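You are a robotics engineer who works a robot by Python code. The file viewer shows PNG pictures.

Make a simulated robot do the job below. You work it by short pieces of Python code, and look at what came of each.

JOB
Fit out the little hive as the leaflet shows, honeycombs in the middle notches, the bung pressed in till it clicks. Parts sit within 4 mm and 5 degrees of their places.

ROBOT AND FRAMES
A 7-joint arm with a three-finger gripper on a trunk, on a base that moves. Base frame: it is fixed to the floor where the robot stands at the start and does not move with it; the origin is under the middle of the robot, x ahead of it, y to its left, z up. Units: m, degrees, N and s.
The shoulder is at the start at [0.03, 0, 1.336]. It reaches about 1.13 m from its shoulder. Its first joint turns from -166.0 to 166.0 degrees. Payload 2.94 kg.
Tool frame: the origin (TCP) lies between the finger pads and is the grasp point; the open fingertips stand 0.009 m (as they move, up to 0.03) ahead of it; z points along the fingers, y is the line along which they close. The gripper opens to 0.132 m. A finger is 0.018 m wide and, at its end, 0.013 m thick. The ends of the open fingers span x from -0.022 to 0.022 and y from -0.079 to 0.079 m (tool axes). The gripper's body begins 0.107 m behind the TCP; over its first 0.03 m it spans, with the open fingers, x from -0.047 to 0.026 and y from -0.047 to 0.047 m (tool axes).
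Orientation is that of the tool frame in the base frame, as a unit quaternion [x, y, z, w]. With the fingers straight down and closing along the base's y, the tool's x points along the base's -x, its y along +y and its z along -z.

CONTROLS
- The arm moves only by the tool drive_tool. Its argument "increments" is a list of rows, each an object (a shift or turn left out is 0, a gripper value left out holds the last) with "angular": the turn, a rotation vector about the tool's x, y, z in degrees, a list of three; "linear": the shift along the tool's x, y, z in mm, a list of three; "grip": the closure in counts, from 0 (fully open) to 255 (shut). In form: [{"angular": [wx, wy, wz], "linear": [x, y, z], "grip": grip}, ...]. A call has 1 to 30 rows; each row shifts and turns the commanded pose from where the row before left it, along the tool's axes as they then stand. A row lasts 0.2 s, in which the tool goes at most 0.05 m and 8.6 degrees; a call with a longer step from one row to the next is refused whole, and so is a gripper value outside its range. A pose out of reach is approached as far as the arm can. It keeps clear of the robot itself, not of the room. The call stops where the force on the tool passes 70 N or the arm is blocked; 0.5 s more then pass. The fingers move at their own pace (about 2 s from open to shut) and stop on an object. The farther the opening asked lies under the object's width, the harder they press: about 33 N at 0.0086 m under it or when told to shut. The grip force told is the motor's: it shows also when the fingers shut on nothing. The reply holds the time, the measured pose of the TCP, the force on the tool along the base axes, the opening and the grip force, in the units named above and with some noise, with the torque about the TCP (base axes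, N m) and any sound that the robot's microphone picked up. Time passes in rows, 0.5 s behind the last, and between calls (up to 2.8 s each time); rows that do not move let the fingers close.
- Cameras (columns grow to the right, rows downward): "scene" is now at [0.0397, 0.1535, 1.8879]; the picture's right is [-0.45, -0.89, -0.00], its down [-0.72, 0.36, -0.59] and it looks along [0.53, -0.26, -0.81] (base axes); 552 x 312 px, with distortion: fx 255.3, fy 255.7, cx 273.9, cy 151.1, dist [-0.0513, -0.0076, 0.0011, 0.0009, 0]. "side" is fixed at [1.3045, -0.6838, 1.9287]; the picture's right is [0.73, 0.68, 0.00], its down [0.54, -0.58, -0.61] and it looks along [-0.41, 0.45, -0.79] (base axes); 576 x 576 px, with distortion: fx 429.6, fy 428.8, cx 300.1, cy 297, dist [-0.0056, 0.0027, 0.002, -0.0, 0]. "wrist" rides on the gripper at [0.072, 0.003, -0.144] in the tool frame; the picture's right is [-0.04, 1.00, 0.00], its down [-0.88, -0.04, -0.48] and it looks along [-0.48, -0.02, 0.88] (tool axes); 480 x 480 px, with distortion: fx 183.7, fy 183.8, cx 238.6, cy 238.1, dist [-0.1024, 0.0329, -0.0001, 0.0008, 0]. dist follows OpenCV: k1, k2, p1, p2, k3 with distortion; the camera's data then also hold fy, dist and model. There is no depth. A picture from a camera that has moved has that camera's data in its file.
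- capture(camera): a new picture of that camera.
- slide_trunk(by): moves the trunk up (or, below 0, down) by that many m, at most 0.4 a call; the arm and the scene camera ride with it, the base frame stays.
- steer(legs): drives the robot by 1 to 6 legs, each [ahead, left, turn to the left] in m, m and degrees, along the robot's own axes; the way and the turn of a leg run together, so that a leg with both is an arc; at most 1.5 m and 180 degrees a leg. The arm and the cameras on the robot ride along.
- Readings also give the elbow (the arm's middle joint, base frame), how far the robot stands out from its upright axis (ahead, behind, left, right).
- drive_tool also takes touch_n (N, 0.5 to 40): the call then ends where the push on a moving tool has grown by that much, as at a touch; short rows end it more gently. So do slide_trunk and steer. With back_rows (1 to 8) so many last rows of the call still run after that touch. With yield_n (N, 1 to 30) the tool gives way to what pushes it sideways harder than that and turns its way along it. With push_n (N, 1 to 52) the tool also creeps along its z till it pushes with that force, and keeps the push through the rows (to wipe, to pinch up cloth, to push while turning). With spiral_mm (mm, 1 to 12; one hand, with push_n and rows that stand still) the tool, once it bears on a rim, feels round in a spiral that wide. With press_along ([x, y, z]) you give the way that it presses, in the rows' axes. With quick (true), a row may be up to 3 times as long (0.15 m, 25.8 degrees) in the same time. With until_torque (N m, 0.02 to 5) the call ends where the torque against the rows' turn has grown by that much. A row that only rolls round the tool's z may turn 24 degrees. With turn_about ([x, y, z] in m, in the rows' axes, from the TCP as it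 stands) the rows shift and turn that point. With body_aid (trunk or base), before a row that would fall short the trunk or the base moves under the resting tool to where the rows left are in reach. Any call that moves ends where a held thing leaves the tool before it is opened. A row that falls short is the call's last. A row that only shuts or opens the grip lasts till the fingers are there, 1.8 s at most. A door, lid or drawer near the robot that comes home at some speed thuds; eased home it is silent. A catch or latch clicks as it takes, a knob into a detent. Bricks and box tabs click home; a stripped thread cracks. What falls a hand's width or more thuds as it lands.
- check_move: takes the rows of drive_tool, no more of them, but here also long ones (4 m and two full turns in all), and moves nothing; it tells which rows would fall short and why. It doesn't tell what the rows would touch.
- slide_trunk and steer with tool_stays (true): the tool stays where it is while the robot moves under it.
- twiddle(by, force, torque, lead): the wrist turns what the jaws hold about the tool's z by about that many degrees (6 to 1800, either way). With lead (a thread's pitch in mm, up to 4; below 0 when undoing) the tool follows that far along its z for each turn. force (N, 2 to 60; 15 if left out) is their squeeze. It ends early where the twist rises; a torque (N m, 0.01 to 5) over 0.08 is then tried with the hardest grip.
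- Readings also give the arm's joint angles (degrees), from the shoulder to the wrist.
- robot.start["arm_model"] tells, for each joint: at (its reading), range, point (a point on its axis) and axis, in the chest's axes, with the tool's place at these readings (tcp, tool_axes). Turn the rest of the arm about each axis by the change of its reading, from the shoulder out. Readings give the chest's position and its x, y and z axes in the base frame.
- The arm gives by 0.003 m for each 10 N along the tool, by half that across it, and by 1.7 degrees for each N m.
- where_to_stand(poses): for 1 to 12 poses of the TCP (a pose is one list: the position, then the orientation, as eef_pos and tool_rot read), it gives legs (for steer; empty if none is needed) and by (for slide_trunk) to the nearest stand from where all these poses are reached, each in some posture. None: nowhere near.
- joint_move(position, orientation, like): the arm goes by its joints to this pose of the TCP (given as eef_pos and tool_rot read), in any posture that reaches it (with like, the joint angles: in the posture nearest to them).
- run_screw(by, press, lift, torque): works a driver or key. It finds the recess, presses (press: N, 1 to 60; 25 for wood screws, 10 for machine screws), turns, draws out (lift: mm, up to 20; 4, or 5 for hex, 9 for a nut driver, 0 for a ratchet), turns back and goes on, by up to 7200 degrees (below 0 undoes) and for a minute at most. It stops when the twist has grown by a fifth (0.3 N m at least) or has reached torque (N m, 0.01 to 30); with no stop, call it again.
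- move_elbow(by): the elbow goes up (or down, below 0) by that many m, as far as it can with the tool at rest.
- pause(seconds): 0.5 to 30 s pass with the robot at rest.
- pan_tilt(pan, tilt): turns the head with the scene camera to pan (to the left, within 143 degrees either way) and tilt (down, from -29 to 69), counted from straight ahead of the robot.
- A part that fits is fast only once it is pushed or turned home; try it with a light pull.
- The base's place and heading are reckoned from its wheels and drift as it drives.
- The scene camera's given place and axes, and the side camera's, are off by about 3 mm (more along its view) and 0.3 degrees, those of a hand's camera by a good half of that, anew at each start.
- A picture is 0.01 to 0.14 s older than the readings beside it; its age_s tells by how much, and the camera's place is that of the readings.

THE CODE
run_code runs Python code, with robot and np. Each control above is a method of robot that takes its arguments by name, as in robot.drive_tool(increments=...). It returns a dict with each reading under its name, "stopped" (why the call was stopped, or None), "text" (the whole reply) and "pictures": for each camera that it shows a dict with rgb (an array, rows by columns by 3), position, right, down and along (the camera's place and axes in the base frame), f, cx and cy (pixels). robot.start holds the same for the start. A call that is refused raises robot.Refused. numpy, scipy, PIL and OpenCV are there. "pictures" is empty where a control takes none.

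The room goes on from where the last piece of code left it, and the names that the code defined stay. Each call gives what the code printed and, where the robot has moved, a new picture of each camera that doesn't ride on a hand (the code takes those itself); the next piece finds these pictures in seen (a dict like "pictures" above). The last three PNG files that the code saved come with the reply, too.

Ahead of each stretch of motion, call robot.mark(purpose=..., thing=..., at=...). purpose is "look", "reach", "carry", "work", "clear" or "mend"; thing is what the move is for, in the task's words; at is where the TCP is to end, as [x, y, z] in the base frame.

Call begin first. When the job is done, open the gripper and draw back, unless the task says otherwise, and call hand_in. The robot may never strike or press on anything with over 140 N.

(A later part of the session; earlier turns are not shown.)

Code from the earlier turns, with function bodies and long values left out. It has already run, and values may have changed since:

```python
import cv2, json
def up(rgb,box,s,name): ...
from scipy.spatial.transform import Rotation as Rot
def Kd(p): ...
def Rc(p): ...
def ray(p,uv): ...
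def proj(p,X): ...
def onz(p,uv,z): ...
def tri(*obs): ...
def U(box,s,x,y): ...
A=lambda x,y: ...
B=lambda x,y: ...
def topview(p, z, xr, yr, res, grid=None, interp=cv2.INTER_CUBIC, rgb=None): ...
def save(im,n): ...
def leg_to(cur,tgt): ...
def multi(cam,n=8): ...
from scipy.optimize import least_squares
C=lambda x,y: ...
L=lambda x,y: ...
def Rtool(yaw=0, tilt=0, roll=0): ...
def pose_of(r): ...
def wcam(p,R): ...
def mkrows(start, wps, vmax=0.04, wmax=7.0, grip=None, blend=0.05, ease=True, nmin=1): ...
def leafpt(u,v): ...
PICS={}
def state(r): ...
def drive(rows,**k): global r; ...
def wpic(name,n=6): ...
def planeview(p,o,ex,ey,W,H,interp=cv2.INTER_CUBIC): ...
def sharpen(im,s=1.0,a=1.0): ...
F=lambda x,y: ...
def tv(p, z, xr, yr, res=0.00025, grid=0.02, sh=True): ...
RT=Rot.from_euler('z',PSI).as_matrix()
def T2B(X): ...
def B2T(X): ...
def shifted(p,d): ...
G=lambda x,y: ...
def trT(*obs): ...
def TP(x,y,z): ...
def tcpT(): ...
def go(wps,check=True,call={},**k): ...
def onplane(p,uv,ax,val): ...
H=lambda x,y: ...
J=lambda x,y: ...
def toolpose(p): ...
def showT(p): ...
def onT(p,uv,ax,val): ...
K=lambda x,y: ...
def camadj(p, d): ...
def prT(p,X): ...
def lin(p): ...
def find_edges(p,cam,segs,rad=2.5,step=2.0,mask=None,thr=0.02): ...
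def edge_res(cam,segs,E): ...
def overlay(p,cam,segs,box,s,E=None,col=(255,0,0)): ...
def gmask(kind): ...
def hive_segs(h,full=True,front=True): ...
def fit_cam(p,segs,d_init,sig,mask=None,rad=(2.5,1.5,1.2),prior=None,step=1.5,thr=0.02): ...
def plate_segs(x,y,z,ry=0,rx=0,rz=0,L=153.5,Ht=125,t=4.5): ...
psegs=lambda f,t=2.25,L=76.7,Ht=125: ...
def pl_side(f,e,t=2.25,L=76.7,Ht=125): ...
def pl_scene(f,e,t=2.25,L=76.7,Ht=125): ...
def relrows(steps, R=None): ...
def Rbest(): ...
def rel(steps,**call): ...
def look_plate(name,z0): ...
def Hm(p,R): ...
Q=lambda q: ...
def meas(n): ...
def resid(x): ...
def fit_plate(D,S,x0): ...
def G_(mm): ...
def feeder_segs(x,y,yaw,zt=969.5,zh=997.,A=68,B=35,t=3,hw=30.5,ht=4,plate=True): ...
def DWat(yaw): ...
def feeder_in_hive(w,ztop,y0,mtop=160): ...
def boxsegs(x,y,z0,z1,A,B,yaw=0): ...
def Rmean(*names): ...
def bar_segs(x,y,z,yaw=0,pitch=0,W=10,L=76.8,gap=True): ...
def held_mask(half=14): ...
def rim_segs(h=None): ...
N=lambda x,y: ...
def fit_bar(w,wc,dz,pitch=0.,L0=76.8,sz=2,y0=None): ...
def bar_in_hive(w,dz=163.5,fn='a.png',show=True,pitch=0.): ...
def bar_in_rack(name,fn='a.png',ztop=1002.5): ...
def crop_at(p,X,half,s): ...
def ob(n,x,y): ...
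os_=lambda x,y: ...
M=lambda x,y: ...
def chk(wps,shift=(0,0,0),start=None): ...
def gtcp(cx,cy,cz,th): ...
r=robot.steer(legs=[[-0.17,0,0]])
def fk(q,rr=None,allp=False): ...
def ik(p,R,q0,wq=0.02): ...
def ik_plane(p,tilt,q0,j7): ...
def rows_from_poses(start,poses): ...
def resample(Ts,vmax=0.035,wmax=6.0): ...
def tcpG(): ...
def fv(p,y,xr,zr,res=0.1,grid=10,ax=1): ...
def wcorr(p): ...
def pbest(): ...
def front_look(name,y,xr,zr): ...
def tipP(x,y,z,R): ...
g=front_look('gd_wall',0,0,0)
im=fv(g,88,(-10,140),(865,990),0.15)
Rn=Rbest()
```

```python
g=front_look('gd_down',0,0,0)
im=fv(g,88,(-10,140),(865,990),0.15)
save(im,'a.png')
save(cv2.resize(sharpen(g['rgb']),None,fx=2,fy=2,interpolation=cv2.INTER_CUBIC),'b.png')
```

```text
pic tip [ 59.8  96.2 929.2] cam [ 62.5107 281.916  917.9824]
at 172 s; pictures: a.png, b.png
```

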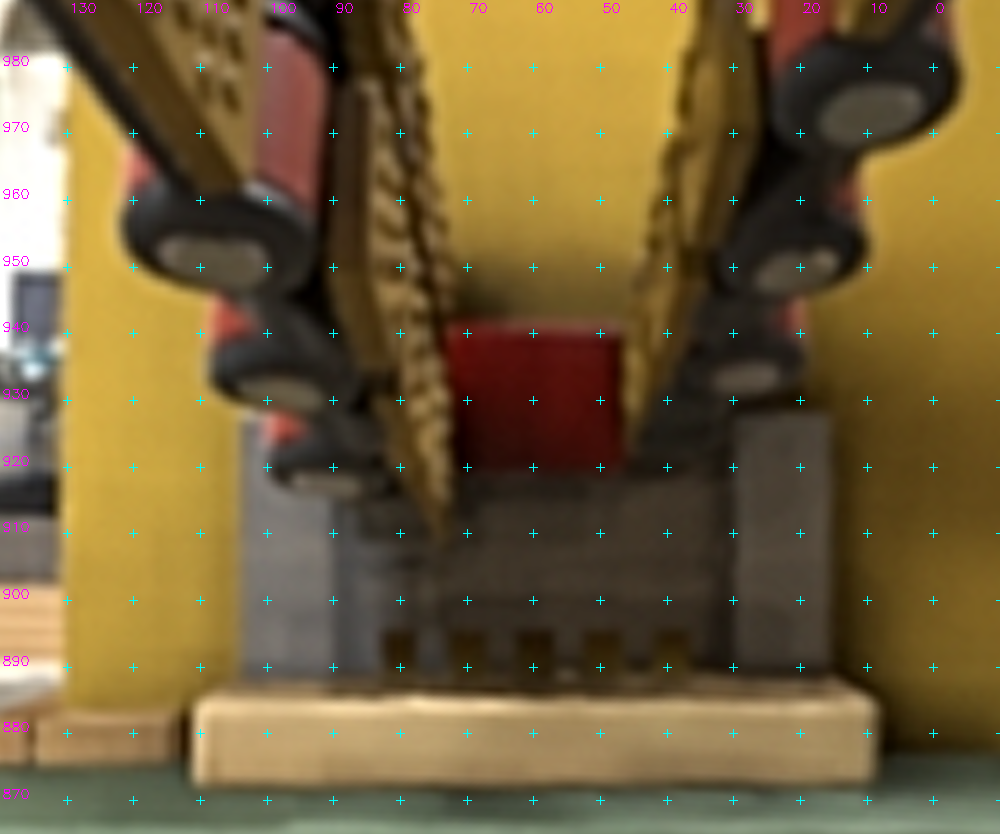

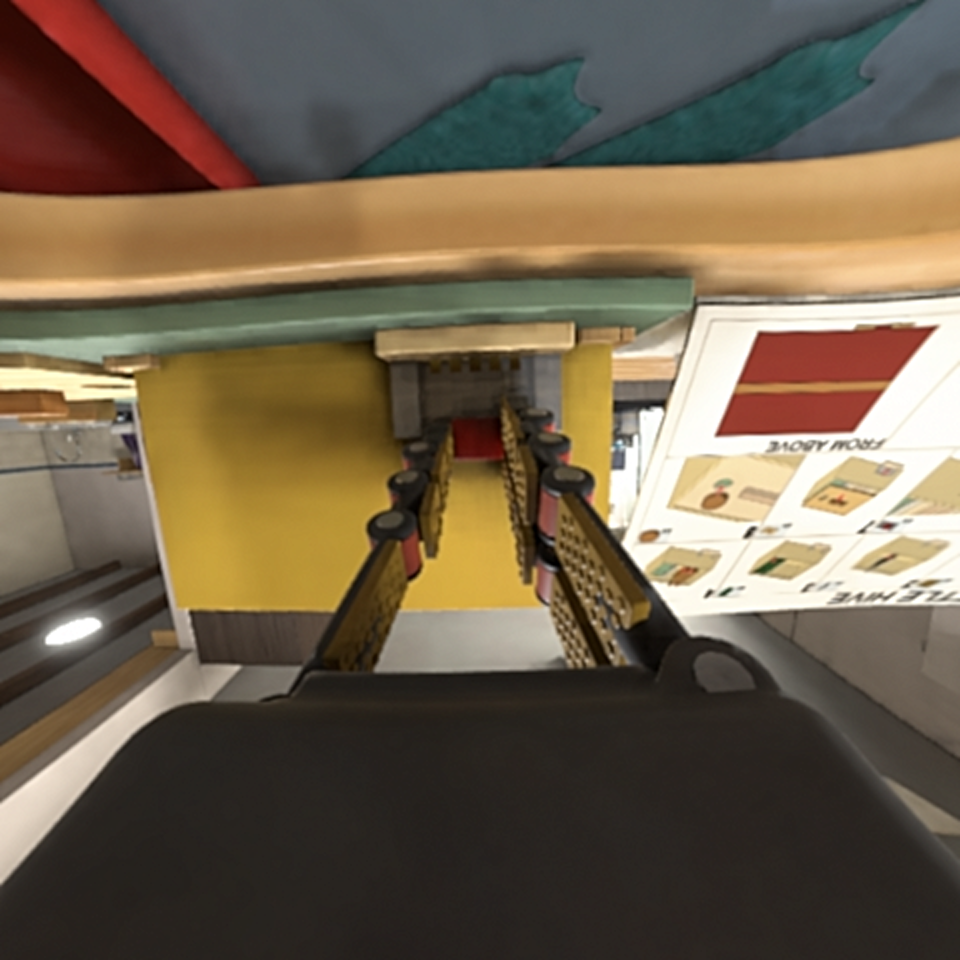

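```python
p0,R0_=pbest();q0=np.array(r['joint angles'])
pA=p0-R0_[:,2]*0.035
qA,e=ik(pA,R0_,q0);print(qA,e)
qB=ik_plane(TP(30,185,1030),45,np.array([-33,5,85,80,0,-35,0.]),10);print(qB)
qC=ik_plane(TP(-70,175,1110),5,np.array([-5,-15,65,90,0,30,0.]),25);print(qC)
for yaw in(-90,90):
    qD,e=ik(TP(-281,143,1075),Rtool(yaw),np.array([20,-10,55,95,0,40,-yaw]));print(yaw,qD,e)
print(B2T(np.r_[r['robot x, y, heading'][:2],0])*1000)
```

```text
[-36.67    15.4495  89.6823  81.4164  35.7782 -76.5285   4.1324] 0.0007429401255990058
[-15.8841 -16.978   78.126  109.338    0.     -35.6404  10.    ]
[ -2.9379 -17.3432  64.3531  93.6451   0.      34.2386  25.    ]
-90 [21.8023  2.9171 54.9238 84.0889  0.4308 38.0819 67.966 ] 0.0057592473775558255
90 [  21.8       2.914    54.9252   84.0919    0.4308   38.0805 -112.0316] 0.0057583914448443956
[-96.2154 646.1421   0.    ]
at 172 s; pictures: none, as the robot has not moved
```

```python
qD,e=ik(TP(-281,143,1075),Rtool(-90),np.array([20,-10,55,95,0,40,90.]))
from scipy.interpolate import PchipInterpolator
Q=np.array([q0,qA,qB,qC,qD]);s=np.array([0,0.45,1.8,3.0,4.4])
ss=np.linspace(0,s[-1],200);Qs=PchipInterpolator(s,Q)(ss)
Ts=[fk(q) for q in Qs]
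# remove the model's offset at the start and at the end
dp0=p0-Ts[0][:3,3];dR0=Rot.from_matrix(R0_@Ts[0][:3,:3].T).as_rotvec();print(dp0*1000,np.degrees(dR0))
for k,T in enumerate(Ts):
    w_=max(0,1-max(0,ss[k]-0.45)/2.0)
    T[:3,3]+=dp0*w_;T[:3,:3]=Rot.from_rotvec(dR0*w_).as_matrix()@T[:3,:3]
poses=resample(Ts,vmax=0.035,wmax=6.5)
print(len(poses))
for p_,R_ in poses:
    print(np.round(B2T(p_+R_[:,2]*0.0285)*1000),np.round(B2T(p_+R_@np.array([0.072,0,-0.144]))*1000),np.round(RT.T@R_[:,2],2))
rows=rows_from_poses((p0,R0_),poses)
print(robot.check_move(increments=rows[:30])['text'])
```

```text
[-2.9623 -1.2691 -1.9129] [ 0.1956 -0.0799 -0.0933]
27
[ 59. 107. 930.] [ 60. 293. 917.] [-0.01 -0.95 -0.32]
[ 56. 129. 940.] [ 57. 316. 929.] [-0.   -0.94 -0.33]
[ 65. 132. 966.] [ 55. 318. 968.] [ 0.07 -0.92 -0.39]
[ 73. 134. 987.] [  49.  319. 1003.] [ 0.15 -0.87 -0.46]
[  72.  143. 1004.] [  36.  324. 1037.] [ 0.21 -0.82 -0.54]
[  58.  156. 1013.] [  17.  331. 1065.] [ 0.23 -0.75 -0.62]
[  36.  165. 1010.] [   0.  334. 1080.] [ 0.2  -0.69 -0.7 ]
[  19.  169. 1002.] [  -8.  332. 1089.] [ 0.15 -0.62 -0.77]
[  6. 173. 996.] [ -13.  327. 1100.] [ 0.12 -0.54 -0.83]
[ -5. 178. 995.] [ -17.  322. 1114.] [ 0.09 -0.46 -0.88]
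[-15. 184. 998.] [ -20.  315. 1132.] [ 0.06 -0.37 -0.93]
[ -26.  190. 1008.] [ -23.  306. 1154.] [ 0.04 -0.28 -0.96]
[ -37.  193. 1024.] [ -27.  295. 1181.] [ 0.02 -0.18 -0.98]
[ -50.  192. 1048.] [ -32.  279. 1213.] [ 0.01 -0.11 -0.99]
[ -66.  178. 1076.] [ -41.  260. 1242.] [ 0.   -0.08 -1.  ]
[ -83.  156. 1096.] [ -51.  239. 1260.] [-0.   -0.11 -0.99]
[-104.  139. 1109.] [ -64.  221. 1272.] [-0.01 -0.13 -0.99]
[-125.  127. 1115.] [ -78.  206. 1278.] [-0.01 -0.13 -0.99]
[-146.  119. 1116.] [ -92.  192. 1279.] [-0.02 -0.13 -0.99]
[-167.  115. 1113.] [-107.  180. 1277.] [-0.02 -0.12 -0.99]
[-188.  114. 1106.] [-123.  170. 1272.] [-0.02 -0.11 -0.99]
[-208.  115. 1098.] [-139.  162. 1265.] [-0.02 -0.09 -1.  ]
[-227.  119. 1087.] [-155.  155. 1256.] [-0.02 -0.07 -1.  ]
[-246.  125. 1075.] [-173.  149. 1245.] [-0.02 -0.05 -1.  ]
[-263.  133. 1061.] [-190.  145. 1233.] [-0.01 -0.02 -1.  ]
[-276.  140. 1051.] [-204.  143. 1223.] [-0.   -0.01 -1.  ]
[-281.  143. 1047.] [-209.  143. 1219.] [-0.  0. -1.]
every row is in reach
at 172 s; pictures: scene, side
```

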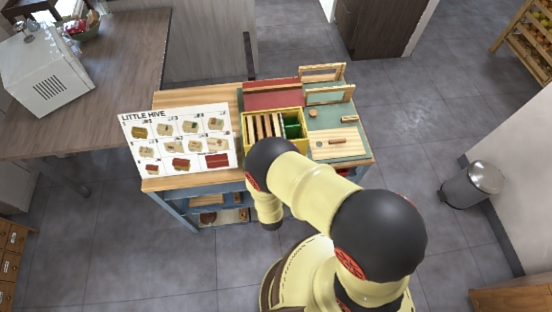

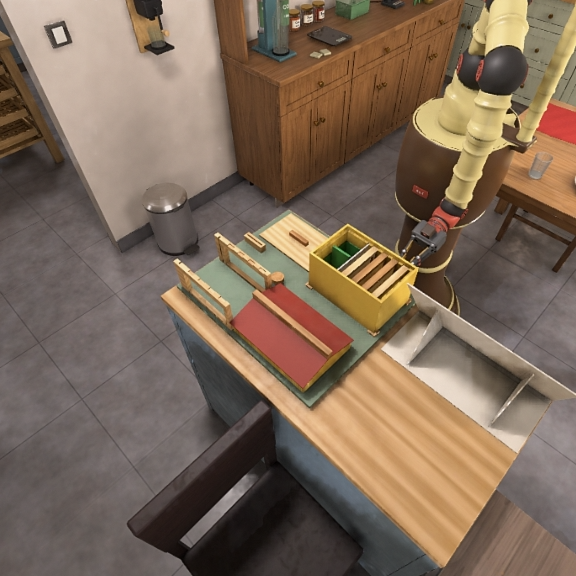

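```python
tip0=B2T(p0+R0_[:,2]*0.0285)*1000
K=np.array([[*tip0,71,0,0],[tip0[0],tip0[1]+30,tip0[2]+11,71,0,0],[42,160,985,48,1,0],[-45,165,1035,8,1,10],[-150,158,1048,0,1,40],[-281,143,1046,0,1,67]])
s=np.array([0,0.4,1.3,2.6,3.4,4.3]);ss=np.linspace(0,s[-1],300);Ks=PchipInterpolator(s,K)(ss)
Ts=[]
dR0=Rot.from_matrix(R0_@Rtool(0,71).T).as_rotvec()
azf=np.degrees(np.arctan2(-281+96,618-143))
for k,v in enumerate(Ks):
    az=np.degrees(np.arctan2(v[0]+96,618-v[1]))*v[4]
    sp=v[5]*(azf+90)/67
    R_=Rtool(az,v[3])@Rot.from_euler('z',np.radians(sp)).as_matrix()
    R_=Rot.from_rotvec(dR0*max(0,1-max(0,ss[k]-0.4)/2)).as_matrix()@R_
    Ts.append(Hm(TP(*v[:3])-R_[:,2]*0.0285,R_))
poses=resample(Ts,vmax=0.035,wmax=6.5);print(len(poses))
for p_,R_ in poses:
    print(np.round(B2T(p_+R_[:,2]*0.0285)*1000),np.round(B2T(p_+R_@np.array([0.072,0,-0.144]))*1000),np.round(RT.T@R_[:,2],2))
print(np.degrees(Rot.from_matrix(poses[-1][1]@Rtool(-90).T).as_rotvec()))
rows=rows_from_poses((p0,R0_),poses)
rows=[{'grip':G_(29.5)},{}]+rows
rows[6]['grip']=G_(42)
c=robot.check_move(increments=rows)['text'];print(c)
if 'every row is in reach' in c:
    robot.mark(purpose='clear',thing='entrance guard',at=[float(v) for v in poses[2][0]])
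    drive(rows[:5]);tcpG()
    robot.mark(purpose='reach',thing='cover board',at=[float(v) for v in poses[-1][0]])
    drive(rows[5:]);tcpT()
```

```text
28
[ 60. 107. 932.] [ 60. 293. 920.] [-0.   -0.95 -0.32]
[ 60. 130. 943.] [ 59. 317. 931.] [ 0.   -0.94 -0.33]
[ 57. 142. 954.] [ 41. 329. 957.] [ 0.08 -0.91 -0.4 ]
[ 54. 149. 963.] [ 23. 333. 981.] [ 0.14 -0.87 -0.47]
[ 50. 155. 971.] [   7.  333. 1005.] [ 0.19 -0.81 -0.55]
[ 45. 159. 980.] [  -6.  331. 1033.] [ 0.22 -0.75 -0.63]
[ 38. 161. 990.] [ -10.  326. 1062.] [ 0.2  -0.68 -0.71]
[ 30. 162. 998.] [ -13.  320. 1089.] [ 0.16 -0.6  -0.78]
[  20.  163. 1006.] [ -16.  312. 1114.] [ 0.13 -0.52 -0.85]
[   9.  164. 1013.] [ -19.  302. 1136.] [ 0.1  -0.43 -0.9 ]
[  -3.  164. 1020.] [ -23.  290. 1156.] [ 0.07 -0.34 -0.94]
[ -17.  165. 1026.] [ -29.  278. 1174.] [ 0.04 -0.25 -0.97]
[ -34.  165. 1032.] [ -37.  266. 1189.] [ 0.02 -0.18 -0.98]
[ -53.  165. 1037.] [ -47.  256. 1200.] [ 0.01 -0.12 -0.99]
[ -68.  164. 1040.] [ -54.  249. 1206.] [ 0.01 -0.09 -1.  ]
[ -83.  163. 1042.] [ -60.  242. 1210.] [ 0.   -0.06 -1.  ]
[ -97.  162. 1044.] [ -66.  234. 1214.] [-0.   -0.04 -1.  ]
[-111.  161. 1046.] [ -73.  226. 1217.] [-0.   -0.02 -1.  ]
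[-126.  160. 1047.] [ -81.  218. 1219.] [-0.   -0.01 -1.  ]
[-141.  159. 1048.] [ -91.  210. 1220.] [-0. -0. -1.]
[-159.  157. 1048.] [-103.  203. 1220.] [ 0.  0. -1.]
[-177.  156. 1048.] [-116.  194. 1220.] [ 0.  0. -1.]
[-195.  154. 1048.] [-131.  185. 1220.] [ 0.  0. -1.]
[-215.  151. 1048.] [-147.  176. 1220.] [ 0.  0. -1.]
[-235.  149. 1047.] [-165.  165. 1220.] [ 0.  0. -1.]
[-257.  146. 1047.] [-185.  155. 1219.] [ 0.  0. -1.]
[-274.  144. 1046.] [-202.  146. 1219.] [ 0.  0. -1.]
[-281.  143. 1046.] [-209.  143. 1219.] [ 0.  0. -1.]
[ 0.  0. -0.]
every row is in reach
clock: 174.6 | eef_pos: [0.9405, 0.2132, 0.966] | tool_rot: [0.572, 0.61, -0.375, 0.399] | force: [-0.1, -0.2, 0.1] | torque: [0.03, -0.04, 0.02] | grip_width: 0.0294 | finger_force: 0.1 | joint angles: [-32.5, 5.5, 91.1, 88.9, 26.7, -71.5, 2.7] | joints allow a turn about the tool's z of: [170.0, -180.0] | trunk travel left (down, up): [-0.399, 0.141] | robot x, y, heading: [0.8026, 0.6933, -91.6]
tip in T [ 55.7 143.5 954.6] rot vs Rq [4.56 0.26 5.04] open 0.0294 F [-0.1, -0.2, 0.1]
clock: 180.6 | eef_pos: [0.6047, 0.1943, 1.0712] | tool_rot: [1.0, -0.01, -0.001, -0.002] | force: [0.7, -0.3, 0.3] | torque: [-0.01, -0.01, -0.01] | grip_width: 0.0421 | finger_force: 0.2 | joint angles: [21.2, 9.3, 43.0, 93.3, -0.2, 34.5, 69.0] | joints allow a turn about the tool's z of: [100.0, -240.0] | trunk travel left (down, up): [-0.399, 0.141] | robot x, y, heading: [0.8026, 0.6933, -91.6]
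TCP in T [-281.9  142.5 1071.2] rot [  0.09   0.27 -89.75] open 0.0421 F [0.7, -0.3, 0.3]
at 181 s; pictures: scene, side
```

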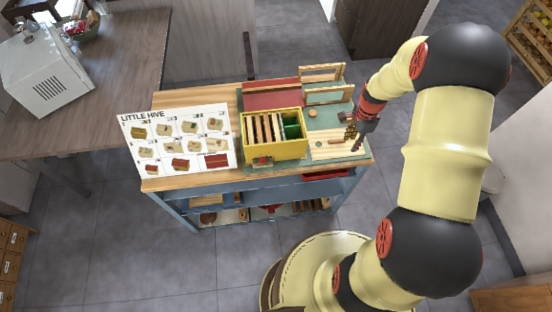

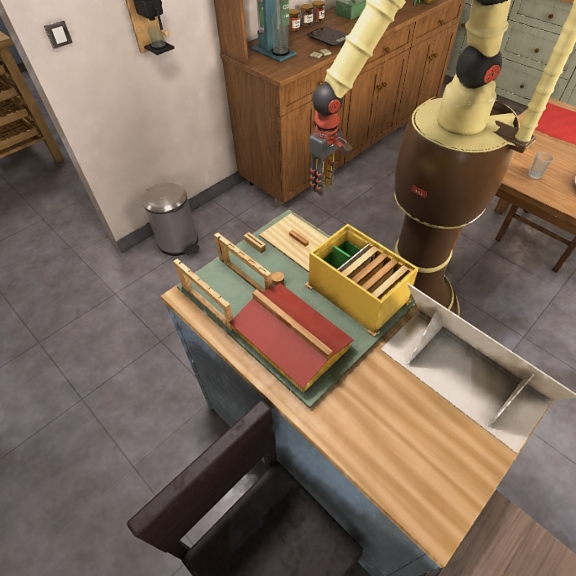

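```python
sc=multi('scene',10);PICS['sc_guard']=sc
up(sharpen(sc['rgb']),(230,90,380,180),7,'a.png')
w=wpic('cov_far',8)
save(cv2.resize(sharpen(w['rgb']),None,fx=2,fy=2,interpolation=cv2.INTER_CUBIC),'b.png')
```

```text
at 181 s; pictures: a.png, b.png
```

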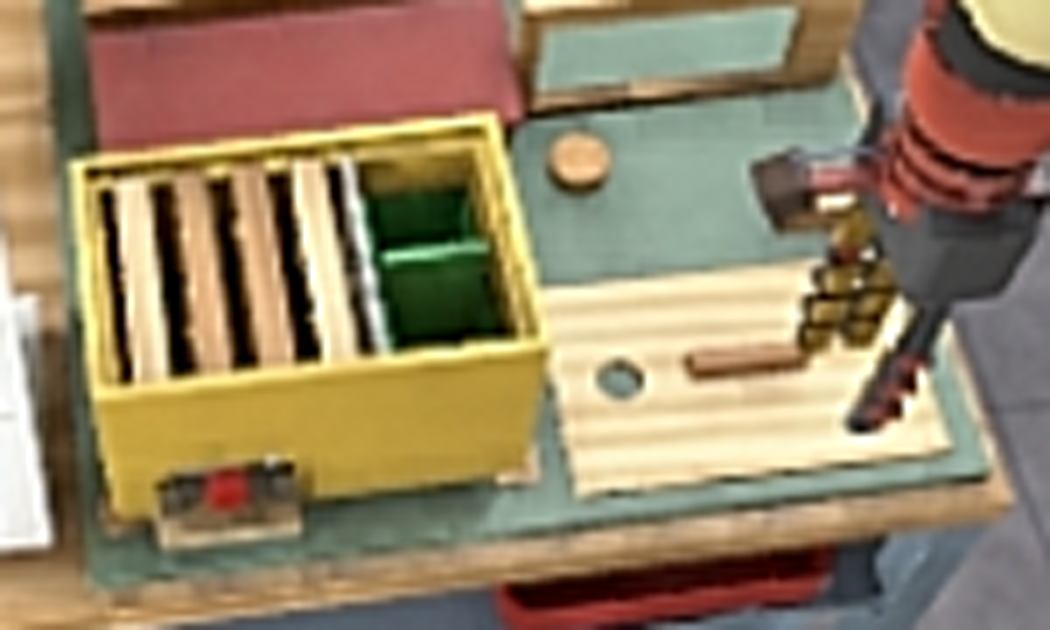

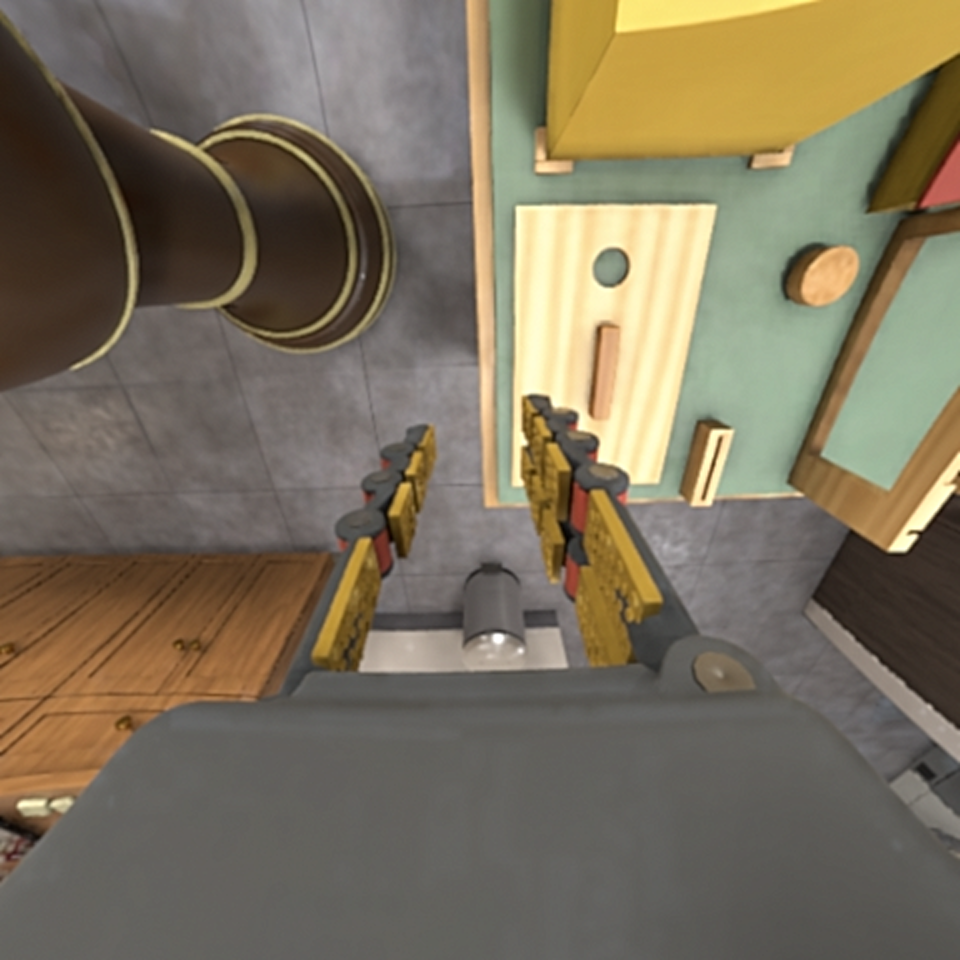

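```python
robot.mark(purpose='reach',thing='cover board',at=[float(v) for v in TP(-281,33,1071)])
r=robot.steer(legs=[[0.11,0,0]]);state(r);tcpT()
w=wpic('cov_hi',10);g=wcorr(w)
save(cv2.resize(sharpen(w['rgb']),None,fx=2,fy=2,interpolation=cv2.INTER_CUBIC),'b.png')
save(tv(g,0.883,(-0.42,-0.12),(-0.07,0.13),0.0003),'a.png')
```

```text
clock: 182.6 | eef_pos: [0.6053, 0.0811, 1.0722] | tool_rot: [1.0, -0.009, 0.0, -0.004] | force: [-0.3, 0.0, -0.4] | torque: [-0.01, -0.02, 0.02] | grip_width: 0.0421 | finger_force: 0.0 | joint angles: [21.1, 10.3, 41.1, 94.4, -0.2, 34.2, 69.0] | trunk travel left (down, up): [-0.399, 0.141] | robot x, y, heading: [0.8001, 0.58, -91.0]
TCP in T [-278.5   29.3 1072.2] rot [  0.36   0.36 -89.63] open 0.0421 F [-0.3, 0.0, -0.4]
at 183 s; pictures: scene, side, b.png, a.png
```

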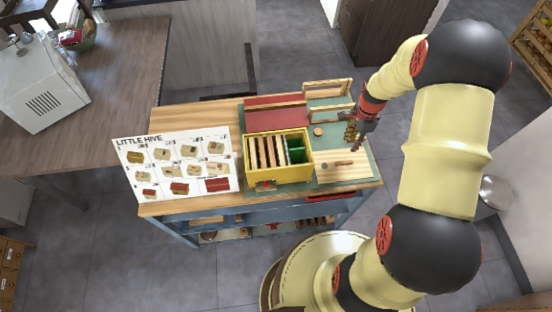

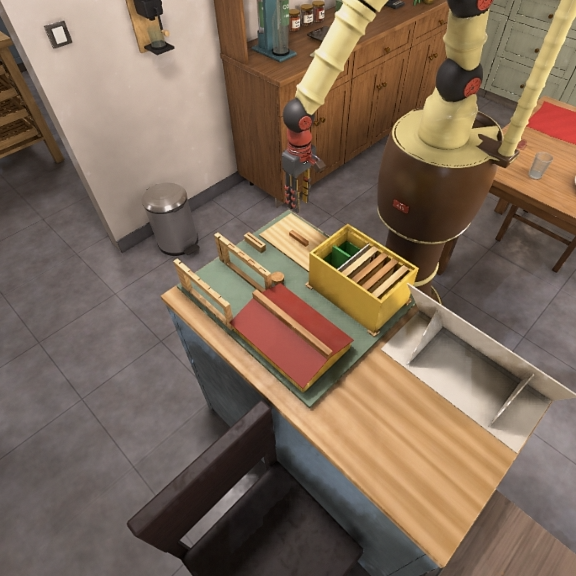

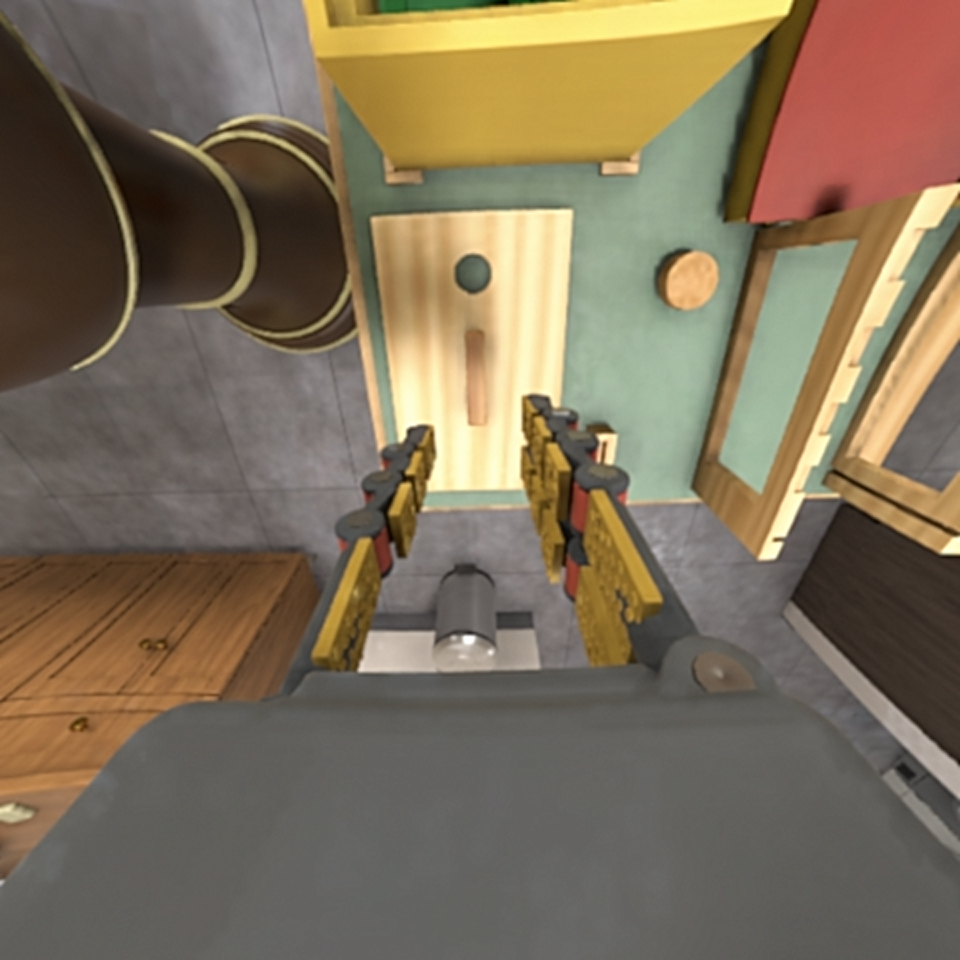

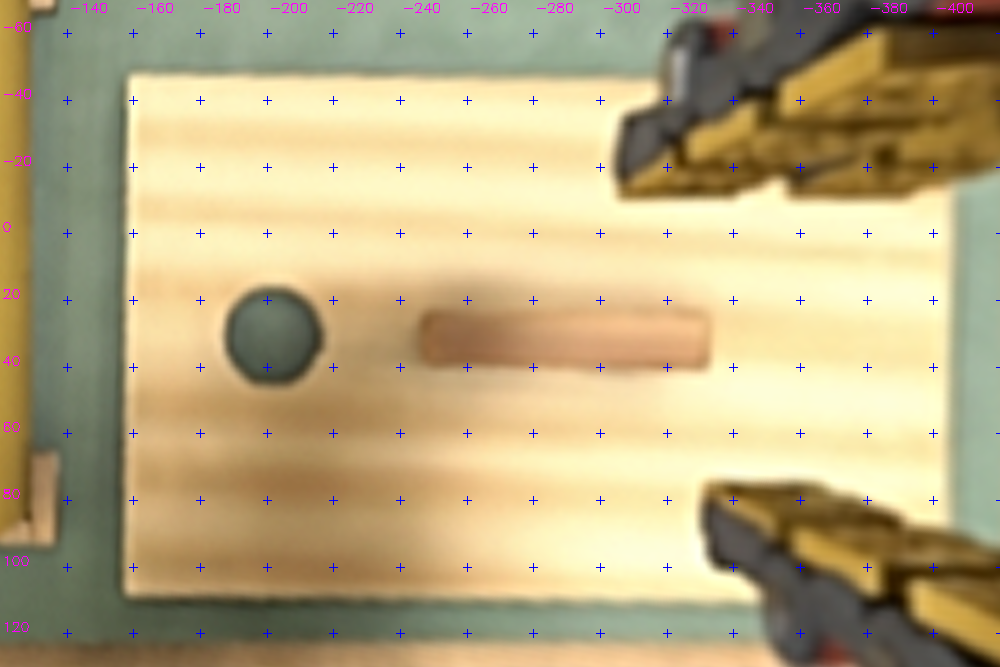

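```python
a=PICS['cov_far'];b=PICS['cov_hi']
i1=cv2.resize(sharpen(a['rgb'])[90:260,245:370],None,fx=6,fy=6,interpolation=cv2.INTER_CUBIC)
i2=cv2.resize(sharpen(b['rgb'])[90:260,175:300],None,fx=6,fy=6,interpolation=cv2.INTER_CUBIC)
save(np.hstack([i1,i2]),'a.png')
```

```text
at 183 s; pictures: a.png
```

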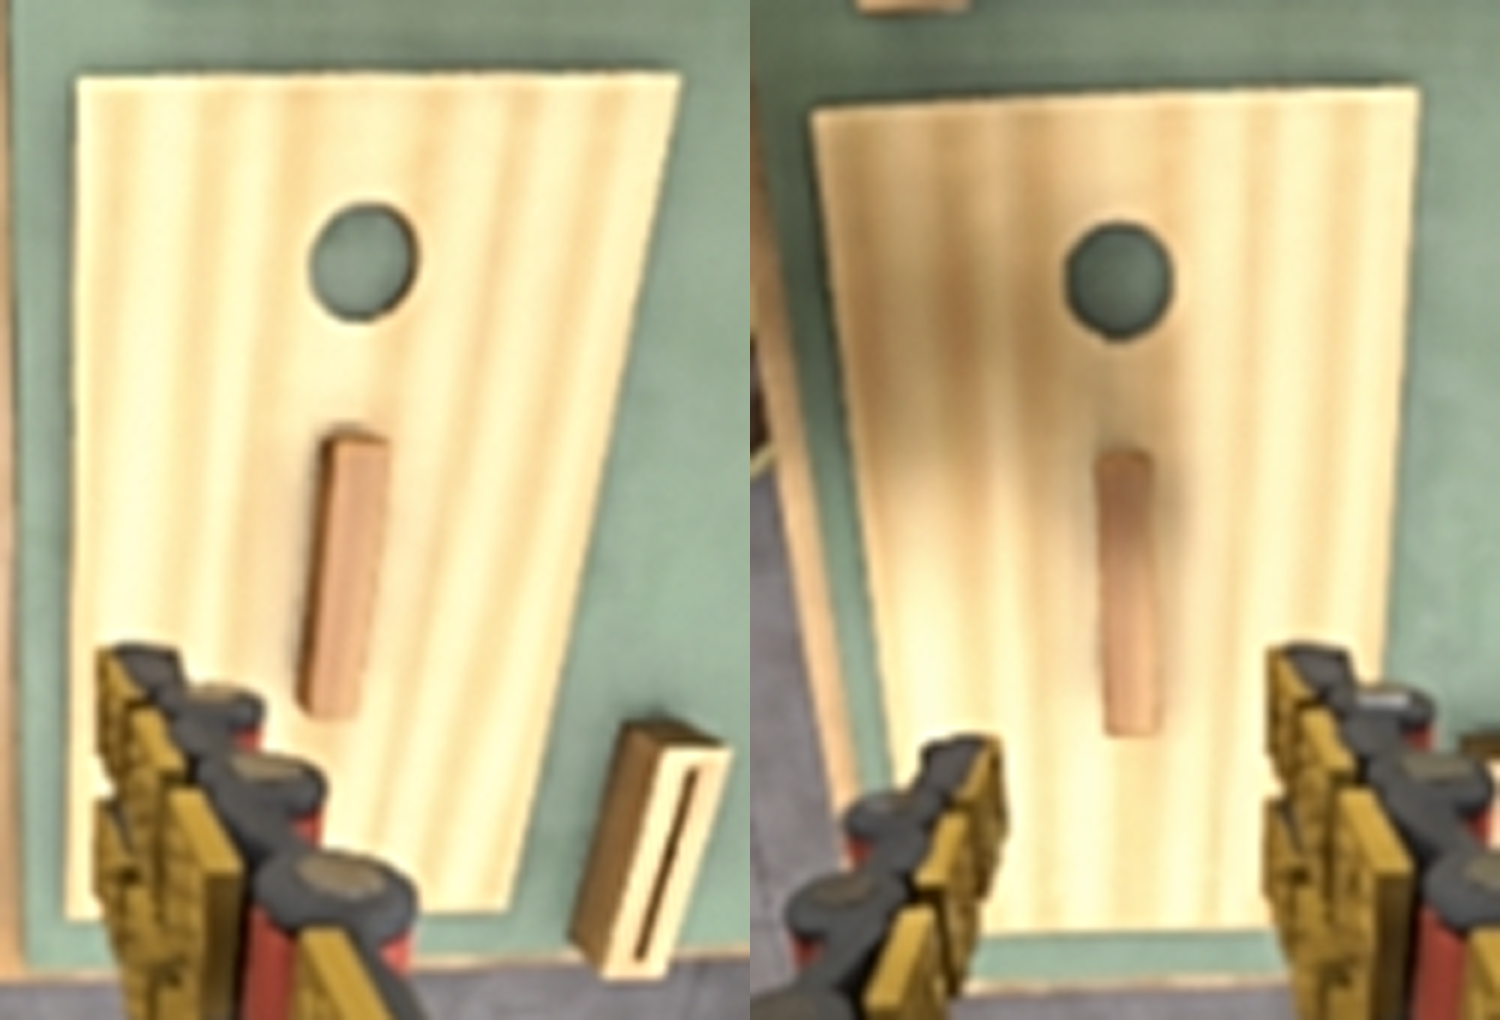

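```python
def rect(x,y,z,A,B,yaw):
    c,s=np.cos(np.radians(yaw)),np.sin(np.radians(yaw));f=lambda u,v:np.array([x+c*u-s*v,y+s*u+c*v,z])
    return [(f(-A,B),f(A,B)),(f(-A,-B),f(A,-B)),(f(A,-B),f(A,B)),(f(-A,-B),f(-A,B))]
def finger_mask():
    m=np.zeros((480,480),np.uint8);m[330:]=1
    cv2.fillPoly(m,[np.array([[200,210],[221,208],[221,240],[200,335],[150,335],[165,255],[186,222]])],1)
    cv2.fillPoly(m,[np.array([[257,194],[278,194],[292,205],[318,235],[350,335],[280,335],[257,240]])],1)
    return m
def fit_rect(p,cam,x0,z,mask,rads=(2.5,1.5,1.2),fix=None):
    x=np.array(x0,float)
    for ra in rads:
        E=find_edges(p,cam,rect(x[0],x[1],z,*x[2:]),rad=ra,mask=mask,step=1.5)
        sg=np.array([50,50,20,20,10.]) if fix is None else np.array(fix,float)
        s=least_squares(lambda v:np.r_[edge_res(cam,rect(v[0],v[1],z,*v[2:]),E)/0.3,(v-x0)/sg],x,loss='soft_l1');x=s.x
    return x,E,np.sqrt(np.mean((s.fun[:-5]*.3)**2))
for nm in('cov_far','cov_hi'):
    p=PICS[nm];g=wcorr(p)
    for z in(881,883):
        x,E,e=fit_rect(p,g,[-281,31.5,123.5,78,-0.5],z,finger_mask());print(nm,z,np.round(x,2),len(E),round(e,2))
ga,gb=wcorr(a),wcorr(b)
A_=lambda x,y:U((245,90),6,x,y);B_=lambda x,y:U((175,90),6,x-750,y)
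for n_,ua,ub in[('c1',(79,76),(813,115)),('c2',(681,74),(1419,89)),('h1',(335,441),(1094,460)),('h2',(388,441),(1152,457)),('h3',(312,718),(1108,736)),('h4',(355,717),(1159,734)),('hole',(364,262),(1119,280))]:
    print(n_,trT((ga,A_(*ua)),(gb,B_(*ub))))
```

```text
cov_far 881 [-281.54   30.71  124.74   78.67   -0.45] 260 0.18
cov_far 883 [-281.12   31.36  124.01   78.2    -0.45] 260 0.18
cov_hi 881 [-281.59   31.62  124.23   78.45   -0.51] 212 0.13
cov_hi 883 [-281.15   31.59  123.49   77.98   -0.51] 212 0.13
c1 (array([-157.3,  108.1,  883.2]), [0.74, 0.73])
c2 (array([-158.4,  -47.8,  883.2]), [0.31, 0.29])
h1 (array([-246.1,   39.2,  899.3]), [0.11, 0.11])
h2 (array([-246.5,   23.3,  896.3]), [0.01, 0.01])
h3 (array([-324.8,   39. ,  903.2]), [0.1, 0.1])
h4 (array([-327.1,   23.6,  897.2]), [0.07, 0.07])
hole (array([-201.3,   30.7,  883.4]), [0.1, 0.1])
at 183 s; pictures: none, as the robot has not moved
```

```python
Rcv=Rtool(-90.5)
robot.mark(purpose='reach',thing='cover board',at=[float(v) for v in TP(-283,31.6,915)])
go([(TP(-283,31.6,932),Rcv)],vmax=0.035)
w=wpic('cov_lo',10);g=wcorr(w)
x,E,e=fit_rect(w,g,[-281,31.5,123.5,78,-0.5],883,finger_mask(),fix=[50,50,0.3,20,10]);print(np.round(x,2),len(E),round(e,2))
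p_,R_=pbest();print(B2T(p_)*1000,np.degrees(Rot.from_matrix(R_@Rcv.T).as_rotvec()))
save(overlay(w,g,rect(x[0],x[1],883,*x[2:]),(90,20,390,340),3,E),'a.png')
```

```text
clock: 184.4 | eef_pos: [0.5995, 0.0845, 0.9312] | tool_rot: [1.0, -0.019, 0.001, 0.001] | force: [-0.1, 0.2, 0.2] | torque: [0.02, 0.01, 0.02] | grip_width: 0.0421 | finger_force: 0.0 | joint angles: [21.9, 24.0, 47.1, 87.5, 0.5, 21.1, 68.6] | joints allow a turn about the tool's z of: [100.0, -240.0] | trunk travel left (down, up): [-0.399, 0.141] | robot x, y, heading: [0.8001, 0.5802, -91.0]
TCP in T [-284.4   32.6  931.2] rot [ -0.    -0.18 -90.78] open 0.0421 F [-0.1, 0.2, 0.2]
[-280.27   32.86  123.88   78.3    -0.45] 344 0.16
[-283.9658   32.688   931.4339] [-0.0949 -0.1363 -0.3388]
at 184 s; pictures: scene, side, a.png
```

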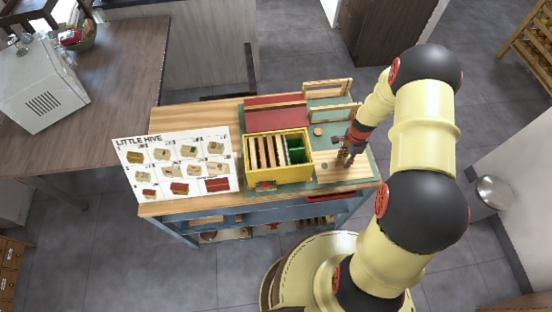

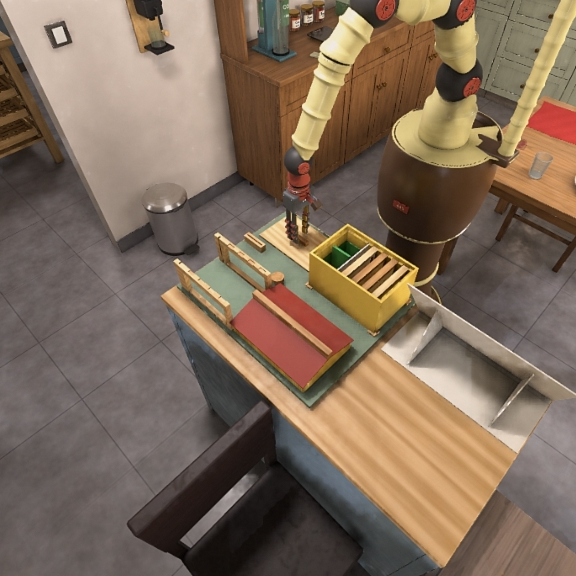

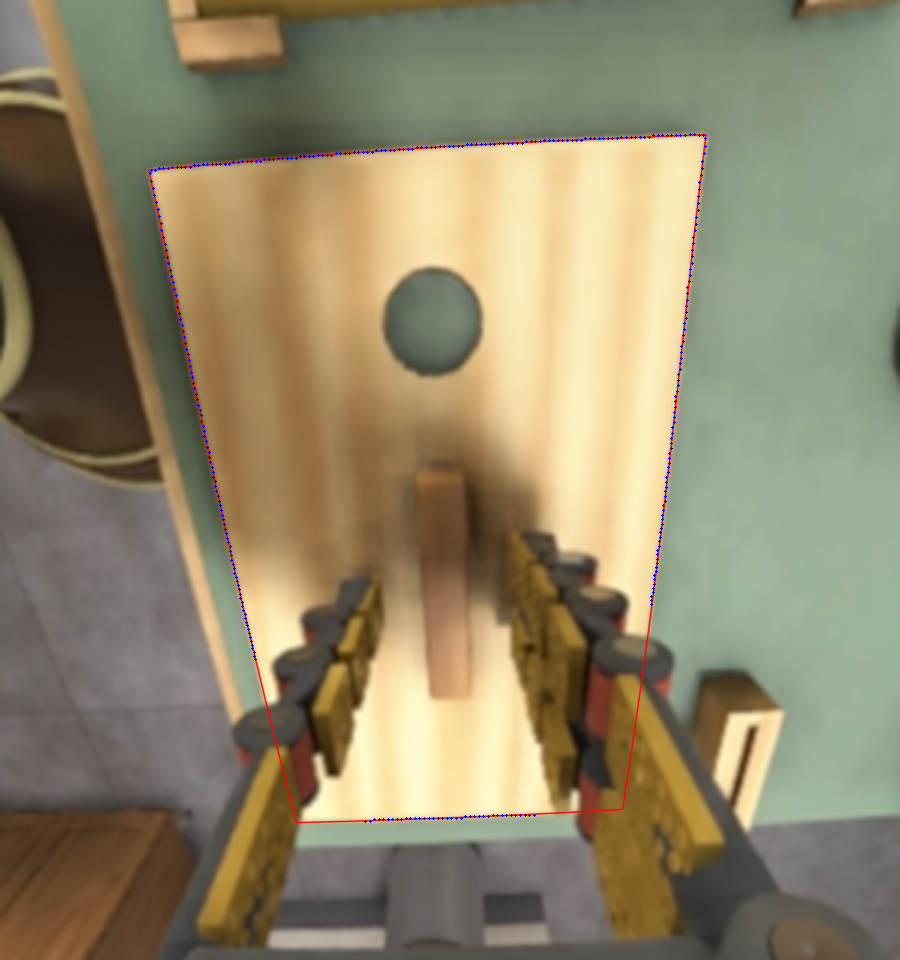

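```python
rel([((0.5,0,-16),(0.1,0.1,0.35),5,G_(28))],touch_n=4)
print(r['stopped'])
drive([{'grip':G_(6)},{},{}]);tcpT()
w=wpic('cov_held',10);g=wcorr(w)
x,E,e=fit_rect(w,g,[-280.5,32.5,123.7,78.2,-0.5],883,finger_mask(),fix=[50,50,0.3,20,10]);print(np.round(x,2),len(E),round(e,2))
tp=toolpose(w);print(B2T(tp[0])*1000,np.degrees(Rot.from_matrix(tp[1]@Rcv.T).as_rotvec()))
save(overlay(w,g,rect(x[0],x[1],883,*x[2:]),(90,20,390,340),3,E),'a.png')
```

```text
clock: 185.7 | eef_pos: [0.5995, 0.0847, 0.9161] | tool_rot: [1.0, -0.015, 0.002, 0.0] | force: [-0.3, -0.2, 0.7] | torque: [0.0, 0.03, -0.01] | grip_width: 0.028 | finger_force: 0.0 | joint angles: [21.9, 25.9, 47.5, 86.3, 0.6, 20.2, 68.1] | joints allow a turn about the tool's z of: [100.0, -240.0] | trunk travel left (down, up): [-0.399, 0.141] | robot x, y, heading: [0.8001, 0.5802, -91.0]
TCP in T [-284.4   32.8  916.1] rot [  0.18  -0.18 -90.32] open 0.028 F [-0.3, -0.2, 0.7]
None
clock: 187.1 | eef_pos: [0.5997, 0.085, 0.9156] | tool_rot: [1.0, -0.015, -0.002, -0.002] | force: [-0.1, 0.3, 0.0] | mean force: [0.11, 0.11, -0.01] | torque: [-0.02, -0.04, -0.03] | grip_width: 0.0161 | finger_force: 30.1 | joint angles: [21.6, 25.9, 47.5, 86.4, -0.8, 20.0, 69.7] | joints allow a turn about the tool's z of: [100.0, -240.0] | trunk travel left (down, up): [-0.399, 0.141] | robot x, y, heading: [0.8001, 0.5802, -91.0]
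TCP in T [-284.2   33.1  915.6] rot [  0.     0.36 -90.32] open 0.0161 F [-0.1, 0.3, 0.0]
[-282.44   31.79  124.87   78.95   -0.38] 370 0.14
[-283.7999   31.9492  915.9026] [0.1879 0.3251 0.0927]
at 187 s; pictures: scene, side, a.png
```

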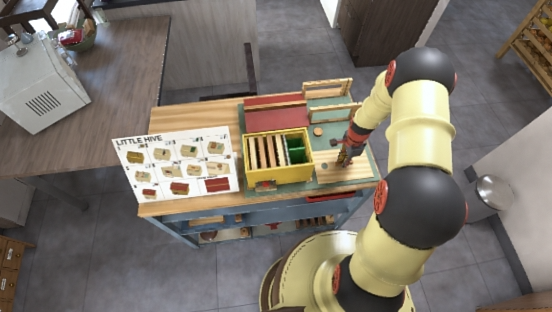

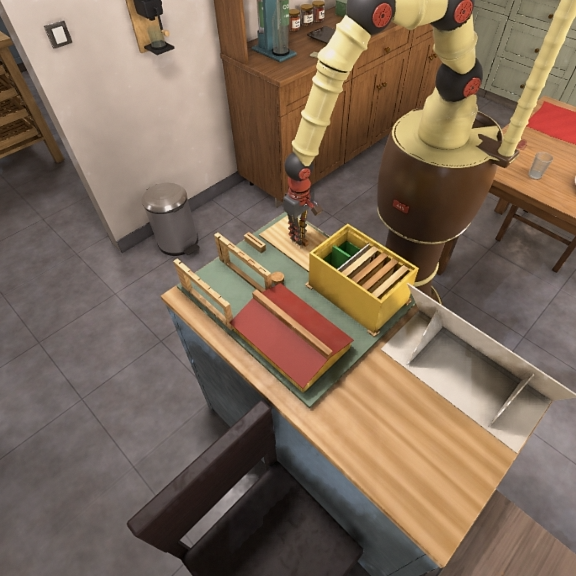

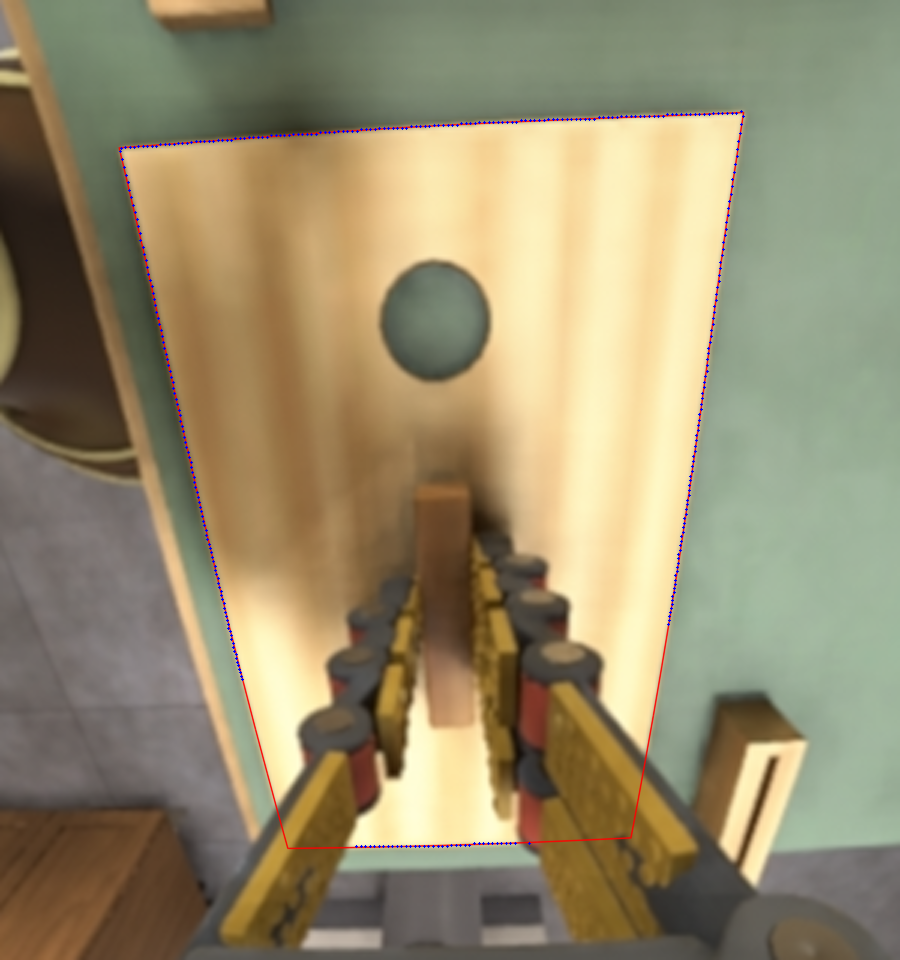

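```python
p0,R0_=pbest();t0=B2T(p0)*1000
K=np.array([[*t0,-90.3],[t0[0]-2,t0[1],1000,-90.3],[t0[0]+4,t0[1],1078,-87],[-215,27,1096,-35],[-100,13,1096,35],[-15,2,1087,80],[2.5,0,1078,90]])
s=np.array([0,2.6,5.5,12.5,21.2,27,29]);ss=np.linspace(0,s[-1],400);Ks=PchipInterpolator(s,K)(ss)
dR0=Rot.from_matrix(R0_@Rtool(-90.3).T).as_rotvec()
Ts=[Hm(TP(*v[:3]),Rot.from_rotvec(dR0*max(0,1-ss[k]/10)).as_matrix()@Rtool(v[3])) for k,v in enumerate(Ks)]
poses=resample(Ts,vmax=0.04,wmax=8.3);print(len(poses))
for p_,R_ in poses:
    t=B2T(p_)*1000;cs=np.array([B2T(p_+R_@np.array([a_*0.125,b_*0.078,0.039]))*1000 for a_ in(1,-1) for b_ in(1,-1)])
    print(np.round(t),np.round([cs[:,0].min(),cs[:,0].max(),cs[:,1].min(),cs[:,1].max(),cs[:,2].min()]))
rows=rows_from_poses((p0,R0_),poses)
print(robot.check_move(increments=rows[:30])['text'])
```

```text
28
[-285.   33.  927.] [-410. -159.  -46.  111.  888.]
[-286.   33.  957.] [-411. -160.  -46.  111.  917.]
[-286.   33.  996.] [-412. -161.  -46.  111.  956.]
[-285.   33. 1034.] [-410. -160.  -46.  111.  995.]
[-281.   33. 1073.] [-409. -154.  -50.  115. 1034.]
[-271.   32. 1086.] [-407. -134.  -66.  131. 1047.]
[-261.   31. 1090.] [-404. -118.  -82.  144. 1051.]
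[-251.   30. 1092.] [-398. -105.  -95.  156. 1053.]
[-242.   30. 1094.] [-389.  -95. -105.  164. 1055.]
[-232.   29. 1095.] [-377.  -87. -113.  170. 1056.]
[-221.   28. 1096.] [-361.  -82. -118.  174. 1057.]
[-210.   27. 1096.] [-342.  -78. -121.  174. 1057.]
[-198.   25. 1096.] [-319.  -77. -120.  171. 1057.]
[-186.   24. 1096.] [-294.  -77. -117.  165. 1057.]
[-173.   22. 1096.] [-266.  -79. -112.  156. 1057.]
[-159.   21. 1096.] [-239.  -80. -105.  147. 1057.]
[-146.   19. 1096.] [-242.  -49. -117.  154. 1057.]
[-132.   17. 1096.] [-243.  -21. -125.  159. 1057.]
[-118.   15. 1096.] [-241.    6. -131.  161. 1057.]
[-103.   13. 1096.] [-237.   30. -134.  161. 1057.]
[ -89.   12. 1096.] [-230.   52. -134.  157. 1057.]
[ -74.   10. 1095.] [-219.   72. -131.  150. 1056.]
[ -58.    8. 1094.] [-206.   89. -126.  141. 1055.]
[ -43.    6. 1092.] [-189.  104. -118.  129. 1053.]
[ -27.    3. 1089.] [-169.  115. -107.  114. 1050.]
[ -12.    2. 1086.] [-147.  123.  -94.   97. 1047.]
[  -2.    0. 1081.] [-130.  127.  -83.   84. 1042.]
[   2.   -0. 1078.] [-123.  128.  -78.   78. 1039.]
every row is in reach
at 187 s; pictures: scene, side
```

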